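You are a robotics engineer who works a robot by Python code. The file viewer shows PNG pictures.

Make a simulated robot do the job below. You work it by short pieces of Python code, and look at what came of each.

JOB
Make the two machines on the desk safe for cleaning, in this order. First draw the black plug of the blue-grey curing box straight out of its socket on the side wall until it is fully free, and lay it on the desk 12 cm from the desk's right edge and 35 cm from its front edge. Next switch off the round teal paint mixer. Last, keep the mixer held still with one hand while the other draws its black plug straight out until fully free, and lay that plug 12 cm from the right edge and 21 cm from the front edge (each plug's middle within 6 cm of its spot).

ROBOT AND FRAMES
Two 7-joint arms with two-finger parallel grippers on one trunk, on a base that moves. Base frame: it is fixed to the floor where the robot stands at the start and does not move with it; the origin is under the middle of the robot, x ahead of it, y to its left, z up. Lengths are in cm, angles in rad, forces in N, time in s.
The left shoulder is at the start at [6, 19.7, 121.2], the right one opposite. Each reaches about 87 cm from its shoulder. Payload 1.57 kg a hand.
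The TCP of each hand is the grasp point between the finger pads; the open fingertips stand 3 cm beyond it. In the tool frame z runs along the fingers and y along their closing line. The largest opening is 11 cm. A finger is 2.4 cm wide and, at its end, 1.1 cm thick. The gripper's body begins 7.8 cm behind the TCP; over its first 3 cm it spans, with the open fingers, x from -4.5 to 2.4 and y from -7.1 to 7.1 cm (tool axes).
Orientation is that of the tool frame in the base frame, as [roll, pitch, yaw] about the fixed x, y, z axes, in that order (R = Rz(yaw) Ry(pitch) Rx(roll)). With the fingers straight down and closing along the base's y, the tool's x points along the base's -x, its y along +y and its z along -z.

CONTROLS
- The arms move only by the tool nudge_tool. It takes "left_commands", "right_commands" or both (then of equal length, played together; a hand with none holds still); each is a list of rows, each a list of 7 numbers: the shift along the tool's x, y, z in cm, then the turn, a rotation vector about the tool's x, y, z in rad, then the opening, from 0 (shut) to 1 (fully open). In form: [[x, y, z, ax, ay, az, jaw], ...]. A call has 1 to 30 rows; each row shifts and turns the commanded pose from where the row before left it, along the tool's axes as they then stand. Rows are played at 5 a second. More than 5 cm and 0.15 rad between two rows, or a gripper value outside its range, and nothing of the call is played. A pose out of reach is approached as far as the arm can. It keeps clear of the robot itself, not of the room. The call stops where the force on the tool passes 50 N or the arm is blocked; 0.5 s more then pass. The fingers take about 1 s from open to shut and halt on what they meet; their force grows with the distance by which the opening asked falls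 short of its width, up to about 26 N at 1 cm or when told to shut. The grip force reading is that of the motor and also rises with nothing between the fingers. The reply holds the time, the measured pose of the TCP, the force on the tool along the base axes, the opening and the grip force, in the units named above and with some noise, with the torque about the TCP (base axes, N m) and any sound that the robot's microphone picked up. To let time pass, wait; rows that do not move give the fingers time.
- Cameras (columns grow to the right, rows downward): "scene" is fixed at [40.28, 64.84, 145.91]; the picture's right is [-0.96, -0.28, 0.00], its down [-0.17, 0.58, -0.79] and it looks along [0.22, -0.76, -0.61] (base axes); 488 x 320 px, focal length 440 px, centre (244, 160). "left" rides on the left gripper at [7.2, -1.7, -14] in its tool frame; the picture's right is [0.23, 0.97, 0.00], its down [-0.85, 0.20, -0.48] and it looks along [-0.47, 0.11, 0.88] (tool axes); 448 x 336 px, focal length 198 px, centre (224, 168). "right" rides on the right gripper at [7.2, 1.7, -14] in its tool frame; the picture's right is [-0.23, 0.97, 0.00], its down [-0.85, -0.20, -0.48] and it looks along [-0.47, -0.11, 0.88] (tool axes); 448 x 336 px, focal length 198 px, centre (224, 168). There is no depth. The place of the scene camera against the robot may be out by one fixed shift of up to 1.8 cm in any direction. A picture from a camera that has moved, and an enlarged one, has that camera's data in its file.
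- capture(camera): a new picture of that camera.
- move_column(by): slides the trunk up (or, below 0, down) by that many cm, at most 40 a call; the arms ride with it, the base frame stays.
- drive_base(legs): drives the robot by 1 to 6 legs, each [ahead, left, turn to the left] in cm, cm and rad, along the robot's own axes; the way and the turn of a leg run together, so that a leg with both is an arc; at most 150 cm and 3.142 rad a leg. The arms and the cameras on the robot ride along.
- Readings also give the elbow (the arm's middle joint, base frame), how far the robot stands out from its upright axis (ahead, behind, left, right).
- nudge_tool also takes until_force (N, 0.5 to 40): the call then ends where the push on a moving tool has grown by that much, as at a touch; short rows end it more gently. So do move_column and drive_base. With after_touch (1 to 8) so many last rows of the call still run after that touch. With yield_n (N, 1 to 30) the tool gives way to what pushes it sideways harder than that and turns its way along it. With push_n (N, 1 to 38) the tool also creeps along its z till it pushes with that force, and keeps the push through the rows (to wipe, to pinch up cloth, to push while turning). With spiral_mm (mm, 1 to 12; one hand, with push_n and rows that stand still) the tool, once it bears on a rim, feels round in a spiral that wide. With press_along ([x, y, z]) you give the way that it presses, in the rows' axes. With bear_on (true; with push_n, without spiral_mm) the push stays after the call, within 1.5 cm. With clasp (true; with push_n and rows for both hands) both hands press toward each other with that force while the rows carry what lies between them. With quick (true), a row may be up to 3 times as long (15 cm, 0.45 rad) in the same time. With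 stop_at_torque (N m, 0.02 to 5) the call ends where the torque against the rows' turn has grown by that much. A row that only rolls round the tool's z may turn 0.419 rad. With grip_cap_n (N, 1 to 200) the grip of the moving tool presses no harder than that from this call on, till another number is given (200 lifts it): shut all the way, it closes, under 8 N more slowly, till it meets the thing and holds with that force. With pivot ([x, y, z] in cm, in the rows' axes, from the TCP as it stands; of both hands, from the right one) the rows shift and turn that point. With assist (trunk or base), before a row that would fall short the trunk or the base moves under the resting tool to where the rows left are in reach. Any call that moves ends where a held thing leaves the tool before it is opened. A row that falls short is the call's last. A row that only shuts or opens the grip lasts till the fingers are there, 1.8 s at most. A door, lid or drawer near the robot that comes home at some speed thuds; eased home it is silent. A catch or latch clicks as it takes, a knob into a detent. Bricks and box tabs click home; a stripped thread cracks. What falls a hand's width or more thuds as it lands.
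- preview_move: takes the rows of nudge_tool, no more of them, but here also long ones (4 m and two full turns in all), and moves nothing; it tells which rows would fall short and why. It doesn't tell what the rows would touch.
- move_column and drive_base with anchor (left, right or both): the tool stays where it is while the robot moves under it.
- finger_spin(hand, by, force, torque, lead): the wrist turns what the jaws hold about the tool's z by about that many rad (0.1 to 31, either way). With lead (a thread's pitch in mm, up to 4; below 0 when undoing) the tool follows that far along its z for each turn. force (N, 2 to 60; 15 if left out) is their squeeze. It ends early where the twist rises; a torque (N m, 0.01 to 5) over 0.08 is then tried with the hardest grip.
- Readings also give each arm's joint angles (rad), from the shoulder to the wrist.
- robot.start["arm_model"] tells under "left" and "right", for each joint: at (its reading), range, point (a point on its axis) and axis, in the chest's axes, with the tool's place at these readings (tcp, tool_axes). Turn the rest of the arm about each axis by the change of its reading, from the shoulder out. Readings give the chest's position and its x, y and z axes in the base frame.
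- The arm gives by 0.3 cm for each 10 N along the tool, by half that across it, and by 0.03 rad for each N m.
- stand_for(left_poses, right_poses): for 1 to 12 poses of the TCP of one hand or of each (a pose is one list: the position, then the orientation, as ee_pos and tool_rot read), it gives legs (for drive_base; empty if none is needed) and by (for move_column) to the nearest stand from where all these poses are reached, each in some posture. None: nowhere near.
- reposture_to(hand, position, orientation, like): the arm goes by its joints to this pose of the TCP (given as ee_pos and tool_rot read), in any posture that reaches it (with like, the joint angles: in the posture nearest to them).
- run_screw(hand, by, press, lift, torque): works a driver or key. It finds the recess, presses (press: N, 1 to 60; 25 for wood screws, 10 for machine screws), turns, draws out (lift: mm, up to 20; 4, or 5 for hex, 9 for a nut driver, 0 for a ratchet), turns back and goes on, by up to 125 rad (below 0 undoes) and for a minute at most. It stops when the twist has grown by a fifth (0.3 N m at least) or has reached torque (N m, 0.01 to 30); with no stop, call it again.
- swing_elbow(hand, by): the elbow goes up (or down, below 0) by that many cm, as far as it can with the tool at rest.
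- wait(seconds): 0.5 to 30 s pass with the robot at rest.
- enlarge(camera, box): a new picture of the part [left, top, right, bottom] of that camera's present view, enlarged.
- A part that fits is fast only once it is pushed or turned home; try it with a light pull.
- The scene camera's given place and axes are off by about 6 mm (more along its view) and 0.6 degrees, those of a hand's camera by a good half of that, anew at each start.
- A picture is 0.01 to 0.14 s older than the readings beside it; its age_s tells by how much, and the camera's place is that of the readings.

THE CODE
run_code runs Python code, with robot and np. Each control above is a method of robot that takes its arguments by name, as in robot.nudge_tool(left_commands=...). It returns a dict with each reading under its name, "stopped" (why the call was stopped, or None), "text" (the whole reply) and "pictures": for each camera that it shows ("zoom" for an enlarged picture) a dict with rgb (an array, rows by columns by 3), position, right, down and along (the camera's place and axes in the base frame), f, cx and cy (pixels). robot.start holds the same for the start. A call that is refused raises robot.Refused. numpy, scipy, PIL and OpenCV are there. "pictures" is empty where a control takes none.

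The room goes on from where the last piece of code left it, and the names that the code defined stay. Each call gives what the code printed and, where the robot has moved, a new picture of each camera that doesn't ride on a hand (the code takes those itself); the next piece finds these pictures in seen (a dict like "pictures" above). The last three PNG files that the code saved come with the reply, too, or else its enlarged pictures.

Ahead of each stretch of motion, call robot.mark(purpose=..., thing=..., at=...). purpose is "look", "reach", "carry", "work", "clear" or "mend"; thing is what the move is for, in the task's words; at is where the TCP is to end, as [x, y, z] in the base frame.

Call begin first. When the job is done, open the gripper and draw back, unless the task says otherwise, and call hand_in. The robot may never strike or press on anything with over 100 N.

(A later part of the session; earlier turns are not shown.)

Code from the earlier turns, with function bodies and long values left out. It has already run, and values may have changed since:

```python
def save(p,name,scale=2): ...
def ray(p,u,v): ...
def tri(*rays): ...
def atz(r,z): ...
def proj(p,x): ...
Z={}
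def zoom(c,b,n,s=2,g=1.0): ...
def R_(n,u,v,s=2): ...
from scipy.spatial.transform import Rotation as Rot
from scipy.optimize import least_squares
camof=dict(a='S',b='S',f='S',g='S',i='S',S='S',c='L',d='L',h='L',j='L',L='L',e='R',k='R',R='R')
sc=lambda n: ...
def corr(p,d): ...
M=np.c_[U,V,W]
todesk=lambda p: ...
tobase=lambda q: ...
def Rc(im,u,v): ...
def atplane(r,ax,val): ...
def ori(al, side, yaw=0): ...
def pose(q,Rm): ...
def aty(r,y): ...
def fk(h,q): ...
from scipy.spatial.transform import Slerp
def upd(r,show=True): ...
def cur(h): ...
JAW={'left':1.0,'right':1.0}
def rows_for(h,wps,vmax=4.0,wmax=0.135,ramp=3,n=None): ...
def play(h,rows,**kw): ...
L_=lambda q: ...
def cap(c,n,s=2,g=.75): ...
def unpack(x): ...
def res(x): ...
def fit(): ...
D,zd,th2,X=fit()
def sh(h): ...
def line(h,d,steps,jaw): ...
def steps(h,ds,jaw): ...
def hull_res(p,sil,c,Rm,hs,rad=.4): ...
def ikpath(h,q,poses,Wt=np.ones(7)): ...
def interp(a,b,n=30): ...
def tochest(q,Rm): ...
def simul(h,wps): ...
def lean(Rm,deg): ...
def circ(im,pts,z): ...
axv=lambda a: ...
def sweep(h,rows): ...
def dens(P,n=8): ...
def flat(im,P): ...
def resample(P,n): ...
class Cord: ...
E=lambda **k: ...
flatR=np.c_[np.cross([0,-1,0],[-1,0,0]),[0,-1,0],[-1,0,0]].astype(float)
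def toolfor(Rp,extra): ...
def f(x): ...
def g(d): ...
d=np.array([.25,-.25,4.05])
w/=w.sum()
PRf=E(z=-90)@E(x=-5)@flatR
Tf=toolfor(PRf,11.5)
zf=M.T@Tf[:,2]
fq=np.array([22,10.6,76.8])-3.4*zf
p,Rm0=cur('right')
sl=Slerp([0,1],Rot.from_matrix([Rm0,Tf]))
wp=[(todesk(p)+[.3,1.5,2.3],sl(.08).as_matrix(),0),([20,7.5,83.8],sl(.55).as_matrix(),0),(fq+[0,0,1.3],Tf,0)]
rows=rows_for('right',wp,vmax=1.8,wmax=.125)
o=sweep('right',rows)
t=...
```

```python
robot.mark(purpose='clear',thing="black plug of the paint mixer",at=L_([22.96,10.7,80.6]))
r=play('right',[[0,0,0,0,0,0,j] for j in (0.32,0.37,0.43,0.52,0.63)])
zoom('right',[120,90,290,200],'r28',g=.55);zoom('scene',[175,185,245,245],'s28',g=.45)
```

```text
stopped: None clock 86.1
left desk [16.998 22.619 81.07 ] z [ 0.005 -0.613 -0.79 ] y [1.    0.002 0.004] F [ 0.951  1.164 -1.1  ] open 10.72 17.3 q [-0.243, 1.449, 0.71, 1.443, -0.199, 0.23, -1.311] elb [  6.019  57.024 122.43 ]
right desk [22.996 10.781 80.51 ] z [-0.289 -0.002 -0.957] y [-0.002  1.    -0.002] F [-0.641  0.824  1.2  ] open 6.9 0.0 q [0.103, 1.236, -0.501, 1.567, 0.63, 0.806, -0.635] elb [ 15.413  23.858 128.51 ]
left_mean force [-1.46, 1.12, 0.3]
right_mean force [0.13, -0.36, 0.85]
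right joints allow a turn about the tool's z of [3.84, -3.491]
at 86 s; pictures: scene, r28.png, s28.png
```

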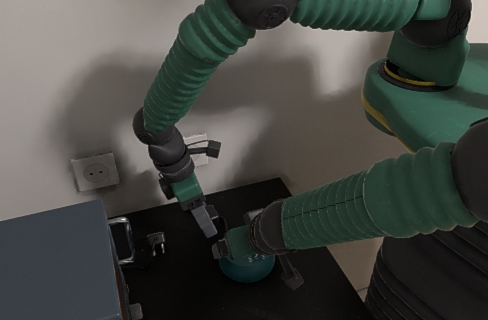

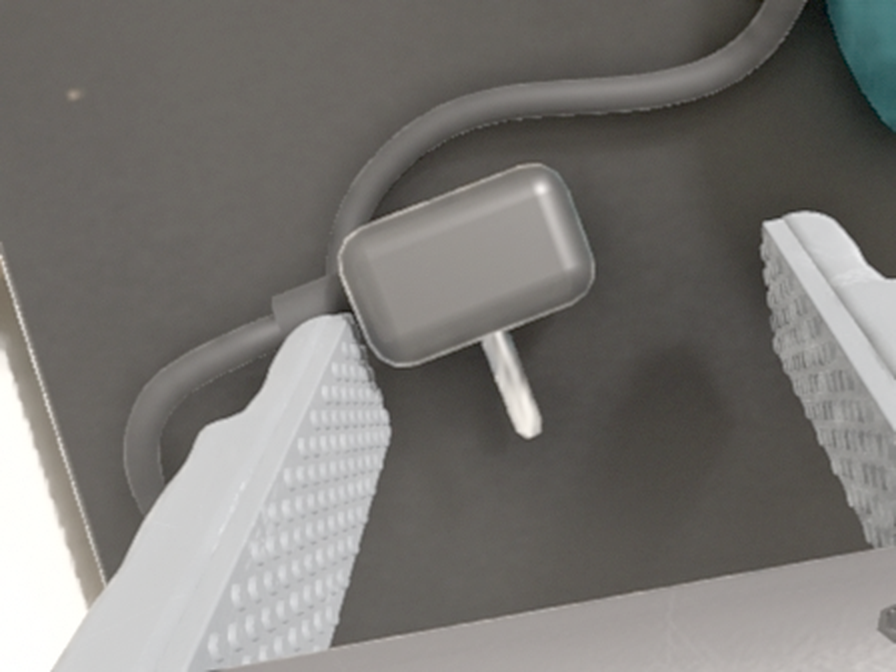

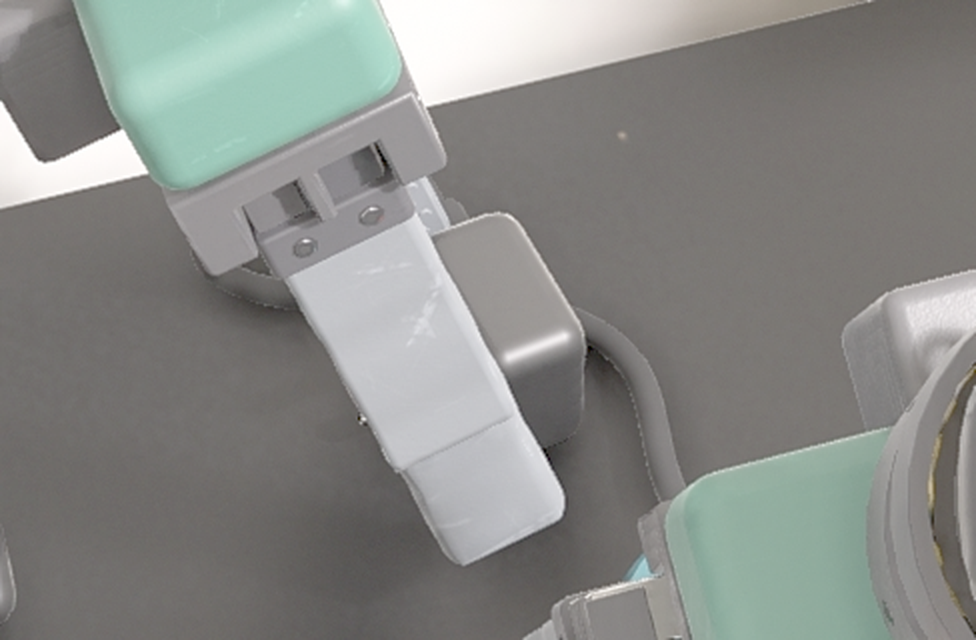

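```python
r=upd(robot.wait(seconds=2.0))
print(M.T@np.array(r['right_moment']),M.T@np.array(r.get('right_mean force',[0,0,0])))
zoom('right',[120,90,290,200],'r29',g=.55);zoom('scene',[175,185,245,245],'s29',g=.45);zoom('left',[200,140,320,230],'l29',g=.5)
```

```text
stopped: None clock 88.1
left desk [16.992 22.611 81.06 ] z [ 0.005 -0.613 -0.79 ] y [1.    0.002 0.004] F [ 1.15   0.409 -0.3  ] open 10.71 17.2 q [-0.243, 1.449, 0.71, 1.443, -0.199, 0.23, -1.311] elb [  6.019  57.024 122.43 ]
right desk [22.996 10.781 80.51 ] z [-0.289 -0.002 -0.957] y [-0.002  1.    -0.002] F [-0.664  0.964  0.9  ] open 6.9 0.0 q [0.105, 1.236, -0.501, 1.567, 0.63, 0.806, -0.637] elb [ 15.413  23.858 128.51 ]
left_mean force [-1.21, 1.65, 0.2]
right_mean force [-0.43, 0.32, 1.33]
[-0.044  0.007 -0.01 ] [-0.165  0.51   1.33 ]
at 88 s; pictures: scene, r29.png, s29.png, l29.png
```

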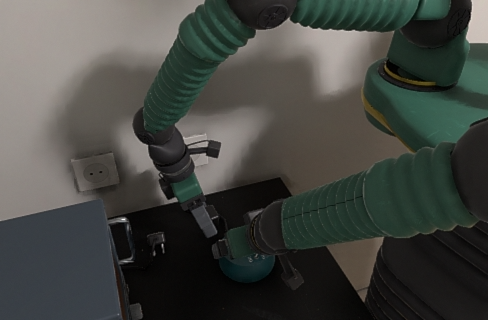

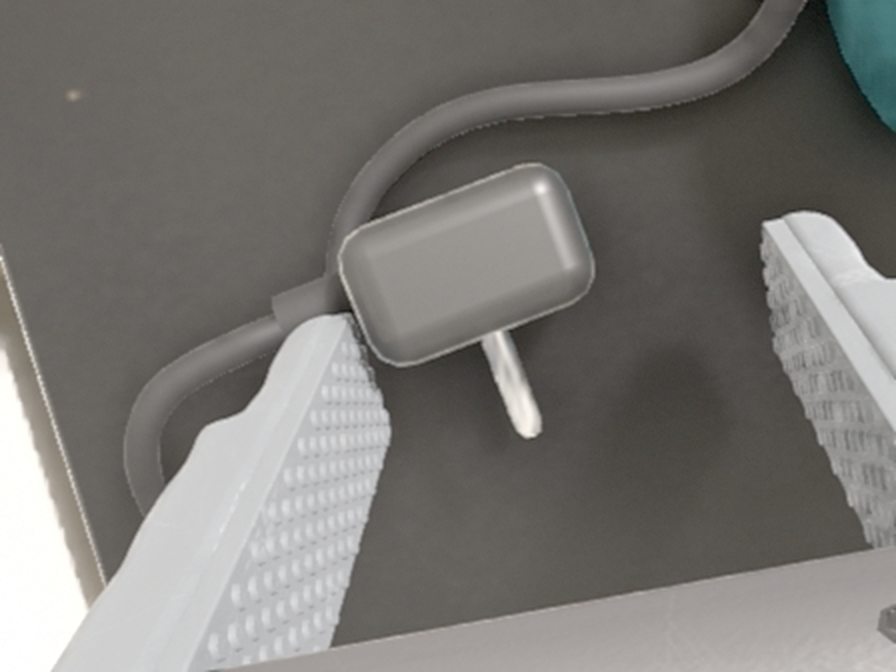

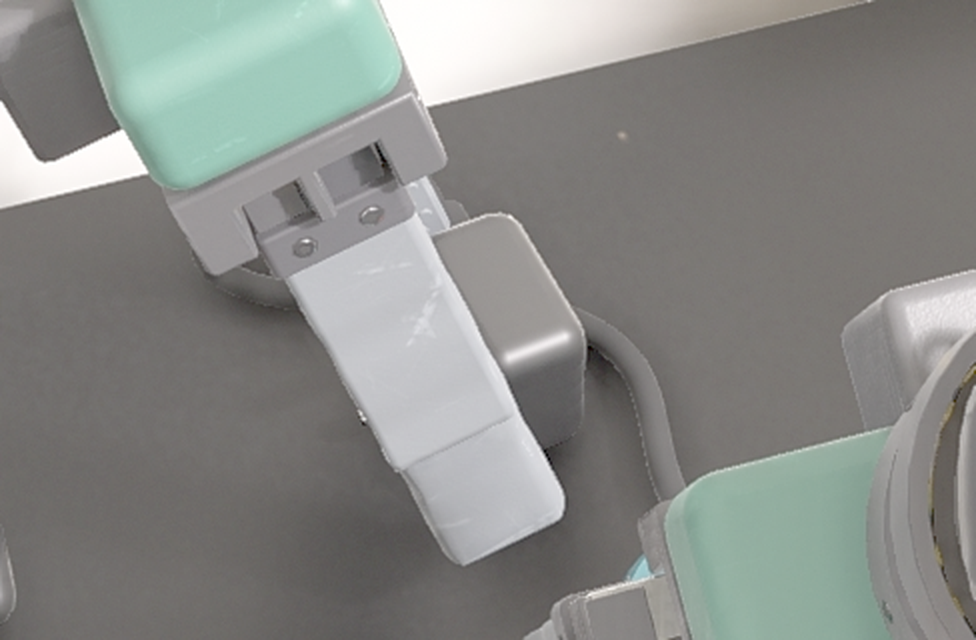

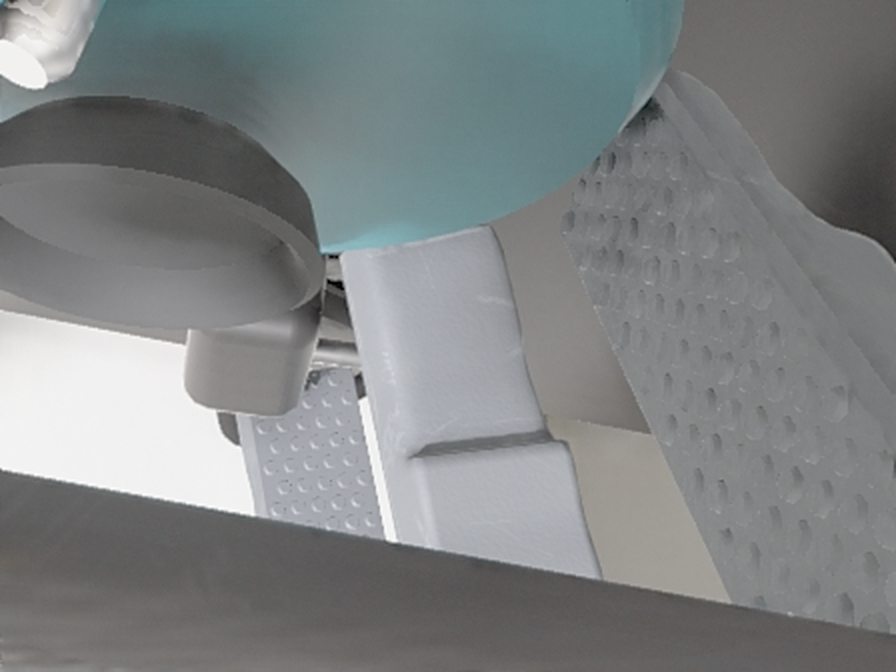

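```python
robot.mark(purpose='clear',thing="black plug of the paint mixer",at=L_([22.8,11.2,82.5]))
r=play('right',line('right',[-.1,.2,1],[.2]*10,0.63))
zoom('right',[110,60,290,200],'r30',g=.55);zoom('scene',[165,175,255,250],'s30',g=.45);zoom('left',[200,140,320,230],'l30',g=.5)
```

```text
stopped: None clock 90.4
left desk [16.998 22.619 81.06 ] z [ 0.005 -0.613 -0.79 ] y [1.    0.002 0.004] F [-0.108  1.918  0.7  ] open 10.71 17.0 q [-0.243, 1.449, 0.71, 1.445, -0.199, 0.229, -1.311] elb [  6.019  57.024 122.43 ]
right desk [22.728 11.18  82.75 ] z [-0.287 -0.001 -0.958] y [-0.001  1.    -0.001] F [-0.384  0.15  -0.1  ] open 6.91 0.0 q [0.084, 1.175, -0.511, 1.62, 0.614, 0.817, -0.634] elb [ 14.841  24.056 130.35 ]
right joints allow a turn about the tool's z of [4.014, -3.491]
at 90 s; pictures: scene, r30.png, s30.png, l30.png
```

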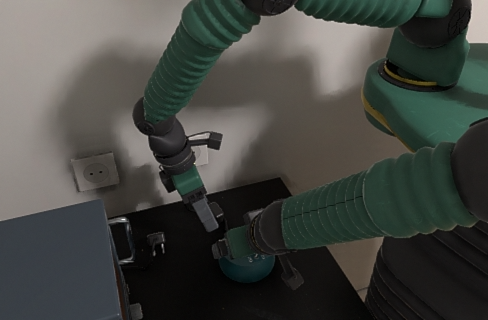

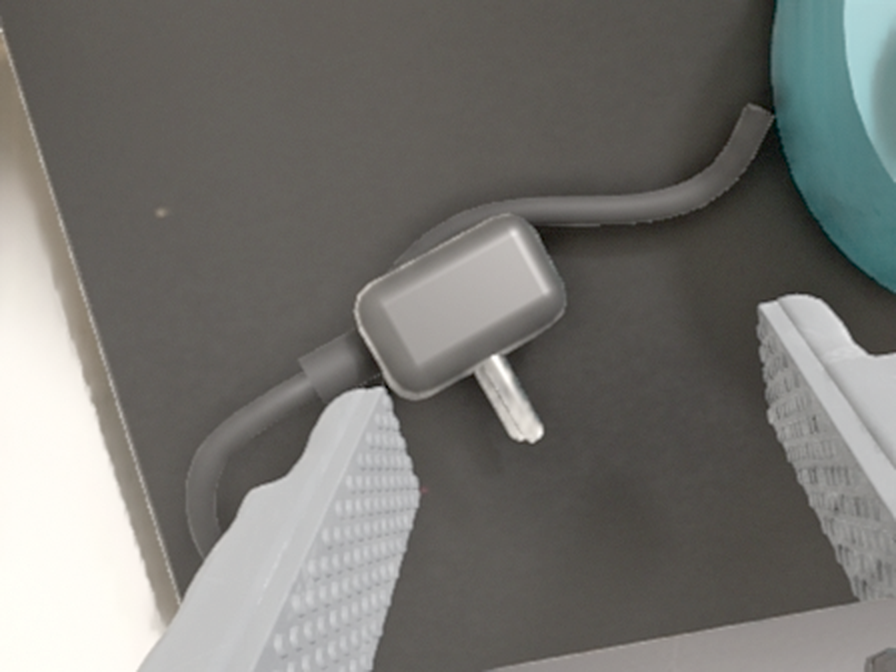

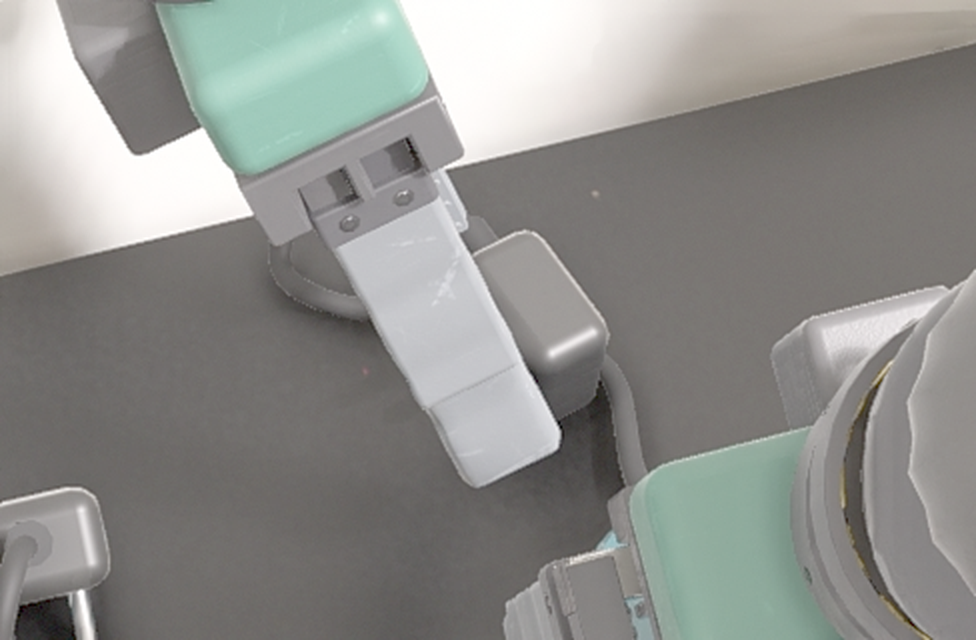

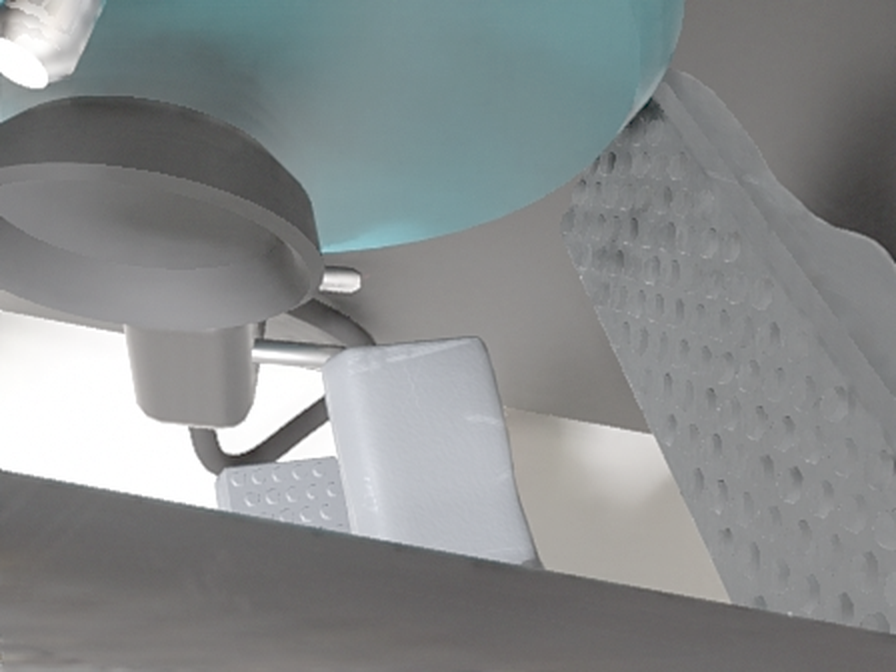

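```python
camof.update(s30='S')
def fitplug(views,c0,R0,specks=None):
    n=len(views)
    def f(x):
        c=tobase(x[:3]);Rm=M@Rot.from_rotvec(x[3:6]).as_matrix()@R0;hs=np.array([1.78,1.16,1.98]);r=[]
        for i,(pp,sil,pts,sp) in enumerate(views):
            o=x[6+3*i:9+3*i];k=2*pp['f']/((c-pp['position'])@pp['along'])
            r+=hull_res(pp,sil,c+o,Rm,hs,.5)
            for loc,uv in pts:r+=list((proj(pp,c+o+Rm@loc)*2-uv)/k)
            for w,uv in sp:r+=list((proj(pp,w+o)*2-uv)/k*2)
            r+=list(o*.15)
        return np.array(r)
    x0=np.r_[c0,np.zeros(3+3*n)]
    s=least_squares(f,x0,jac=lambda x:np.array([(f(x+1e-2*e)-f(x-1e-2*e))/2e-2 for e in np.eye(len(x0))]).T)
    Rp=Rot.from_rotvec(s.x[3:6]).as_matrix()@R0;print(s.x,s.cost);print(Rp)
    import itertools
    print(sorted([(s.x[:3]+Rp@(np.array([1.28,.66,1.48])*k)-[0,0,.5]).round(2).tolist() for k in itertools.product([-1,1],repeat=3)],key=lambda a:a[2])[:4])
    return s.x[:3],Rp
red=tobase(atplane(Rc('s30',365,371),2,74.95))
pc,pr=fitplug([(Z['r30'],[(355,300),(368,282),(440,245),(505,213),(530,222),(565,285),(562,320),(500,357),(425,399),(398,393),(370,345)],[([-.95,-2.85,0],(525,433)),([0,0,-3.43],(312,380))],[(X['sp2'],(162,212)),(red,(424,490))]),
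(corr(Z['s30'],D['S']),[(480,254),(525,230),(545,240),(600,315),(608,338),(600,395),(565,418)],[],[(X['sp2'],(595,194)),(red,(365,371))]),
(Z['l30'],[(124,330),(134,395),(155,420),(225,427),(250,408),(262,330)],[([.95,-2.9,0],(358,280))],[])],[19.8,9,77],E(z=-75)@flatR)
print('from front,right',pc[:2]-[-.22,-.41])
```

```text
[19.405  8.735 77.3   -0.199 -0.088 -0.011 -0.676  0.464  0.273 -0.012
 -0.017 -0.057 -0.705  0.519  0.187] 0.06921705437465366
[[ 0.086 -0.967 -0.239]
 [-0.198 -0.251  0.948]
 [-0.976 -0.035 -0.213]]
[[18.52, 9.72, 75.21], [19.8, 10.05, 75.26], [19.23, 6.91, 75.84], [20.51, 7.25, 75.89]]
from front,right [19.625  9.145]
at 90 s; pictures: none, as the robot has not moved
```

```python
endL=[17,31,95];endR=[22.5,13,96]
robot.mark(purpose='clear',thing="paint mixer",at=L_(endL))
r=play('left',[[0,0,0,0,0,0,1.0]],grip_cap_n=200)
rl=rows_for('left',[([16.95,23,84],ori(38,-1),1),(endL,ori(36,-1),1)],vmax=2,ramp=4,n=11)
rr=rows_for('right',[([22.9,11.3,86],None,.65),(endR,None,1)],vmax=2,ramp=4,n=11)
t=robot.preview_move(left_commands=rl,right_commands=rr)['text'];print(t)
if t.startswith('every') and r['left_opening']>10.9:
    r=upd(robot.nudge_tool(left_commands=rl,right_commands=rr));JAW['right']=1
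zoom('scene',[120,170,300,295],'s31',g=.5);cap('right','r31',g=.55);cap('left','l31',g=.6)
```

```text
stopped: None clock 91.2
left desk [16.919 22.491 81.18 ] z [ 0.003 -0.613 -0.79 ] y [1.    0.001 0.003] F [ 0.523 -0.127 -0.9  ] open 10.99 0.0 q [-0.244, 1.447, 0.709, 1.443, -0.199, 0.23, -1.309] elb [  6.282  57.119 122.33 ]
right desk [22.711 11.156 82.74 ] z [-0.289 -0.001 -0.957] y [-0.001  1.    -0.001] F [-0.221  0.034  0.   ] open 6.91 0.0 q [0.084, 1.175, -0.511, 1.62, 0.614, 0.817, -0.634] elb [ 14.841  24.056 130.35 ]
left_mean force [-0.42, 0.33, -0.04]
right_mean force [-0.09, -0.27, 0.14]
left joints allow a turn about the tool's z of [2.443, -2.618]
every row is in reach
stopped: None clock 93.8
left desk [17.14  31.048 94.91 ] z [-0.002 -0.588 -0.809] y [ 1.    -0.    -0.003] F [ 0.232  0.326 -0.3  ] open 10.99 0.2 q [0.038, 1.044, 0.813, 1.785, -0.162, 0.377, -1.267] elb [  2.352  64.774 135.02 ]
right desk [22.605 12.974 95.93 ] z [-0.282  0.003 -0.959] y [-0.003  1.     0.004] F [-0.103 -0.663 -0.1  ] open 10.82 0.1 q [-0.056, 0.85, -0.651, 1.768, 0.496, 1.005, -0.571] elb [  9.478  26.521 139.36 ]
left joints allow a turn about the tool's z of [2.443, -3.665]
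right joints allow a turn about the tool's z of [4.014, -3.665]
at 94 s; pictures: scene, s31.png, r31.png, l31.png
```

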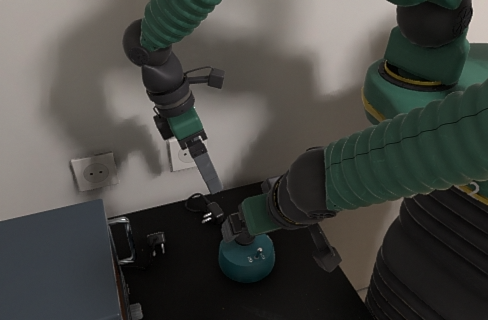

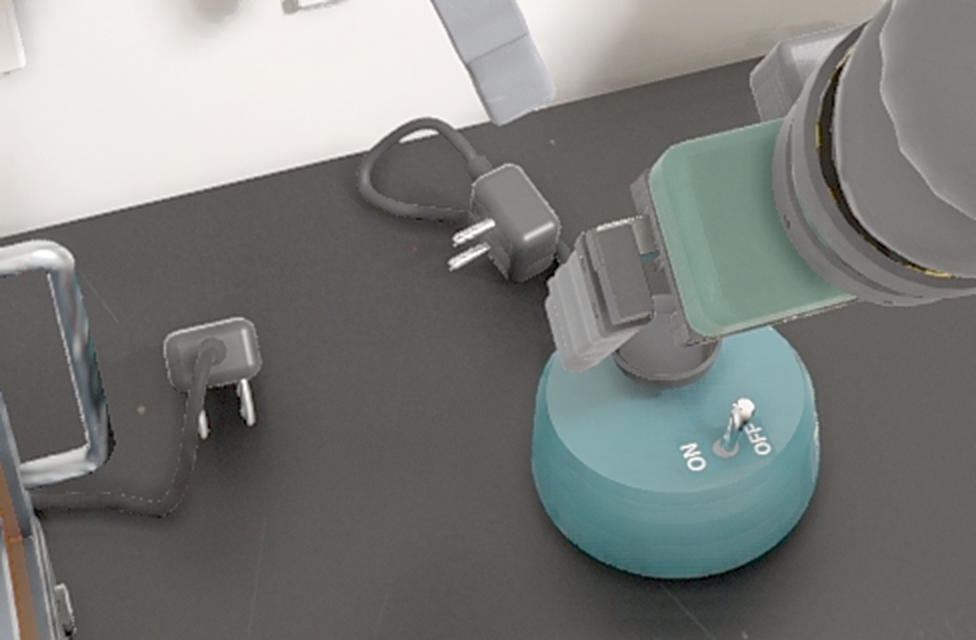

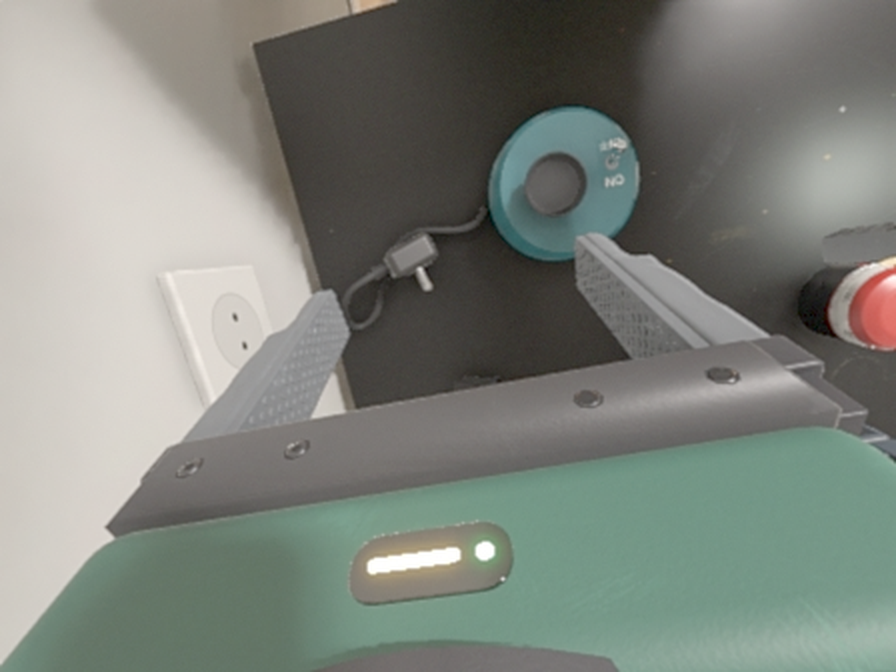

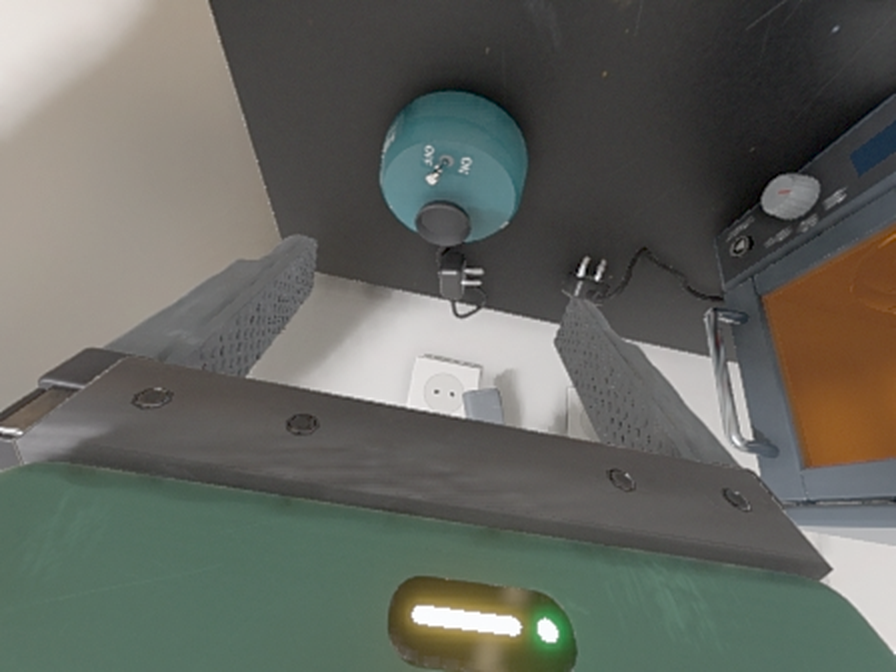

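```python
r=upd(robot.wait(seconds=4.0),False)
zoom('scene',[180,185,240,230],'s32',g=.45);zoom('left',[205,112,261,162],'l32',g=.45);zoom('right',[150,95,250,170],'r32',g=.45)
camof.update(s31='S',s32='S')
print('plug1',atplane(Rc('s31',212,355),2,77.3)[:2]-[-.22,-.41])
print('plug2',atplane(Rc('s31',515,222),2,77.1)[:2]-[-.22,-.41], atplane(R_('r31',411,255),2,77.1)[:2]-atplane(R_('r31',253,44),2,74.95)[:2])
```

```text
plug1 [33.236 12.209]
plug2 [19.515  8.909] [19.609  9.207]
at 98 s; pictures: scene, s32.png, l32.png, r32.png
```

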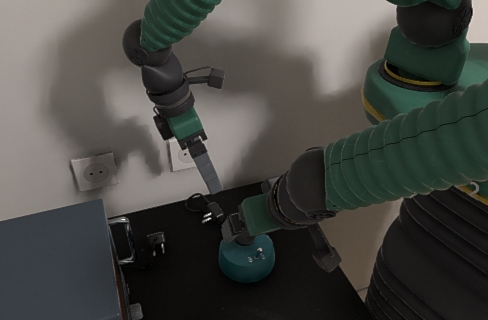

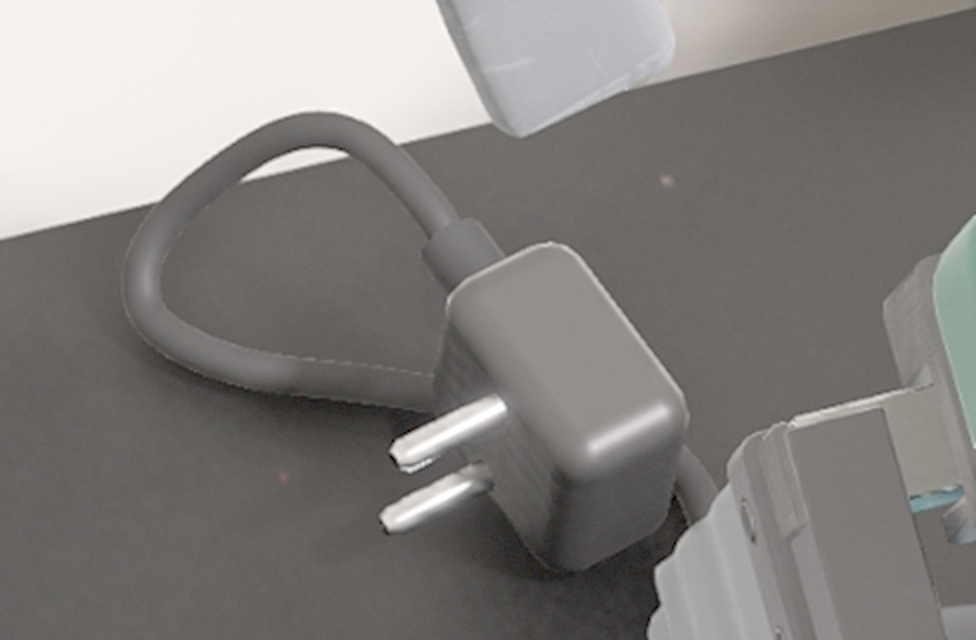

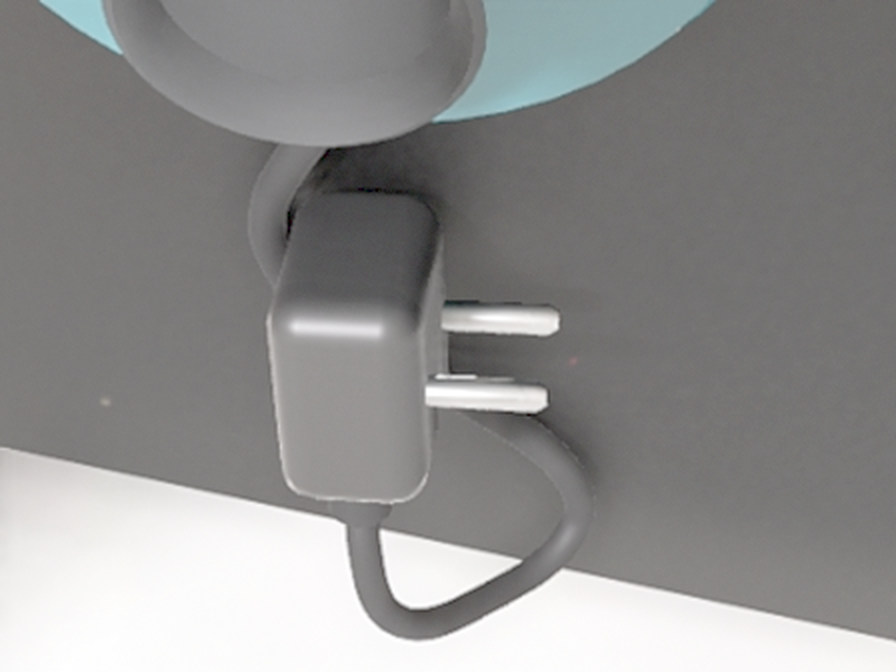

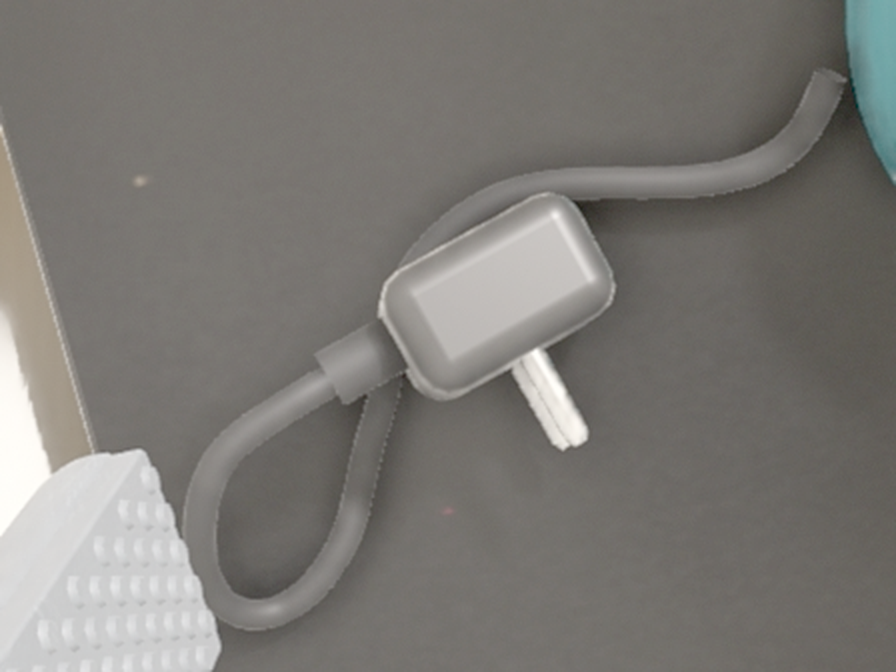

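Request:
hand_in()

```text
Handed in.
```

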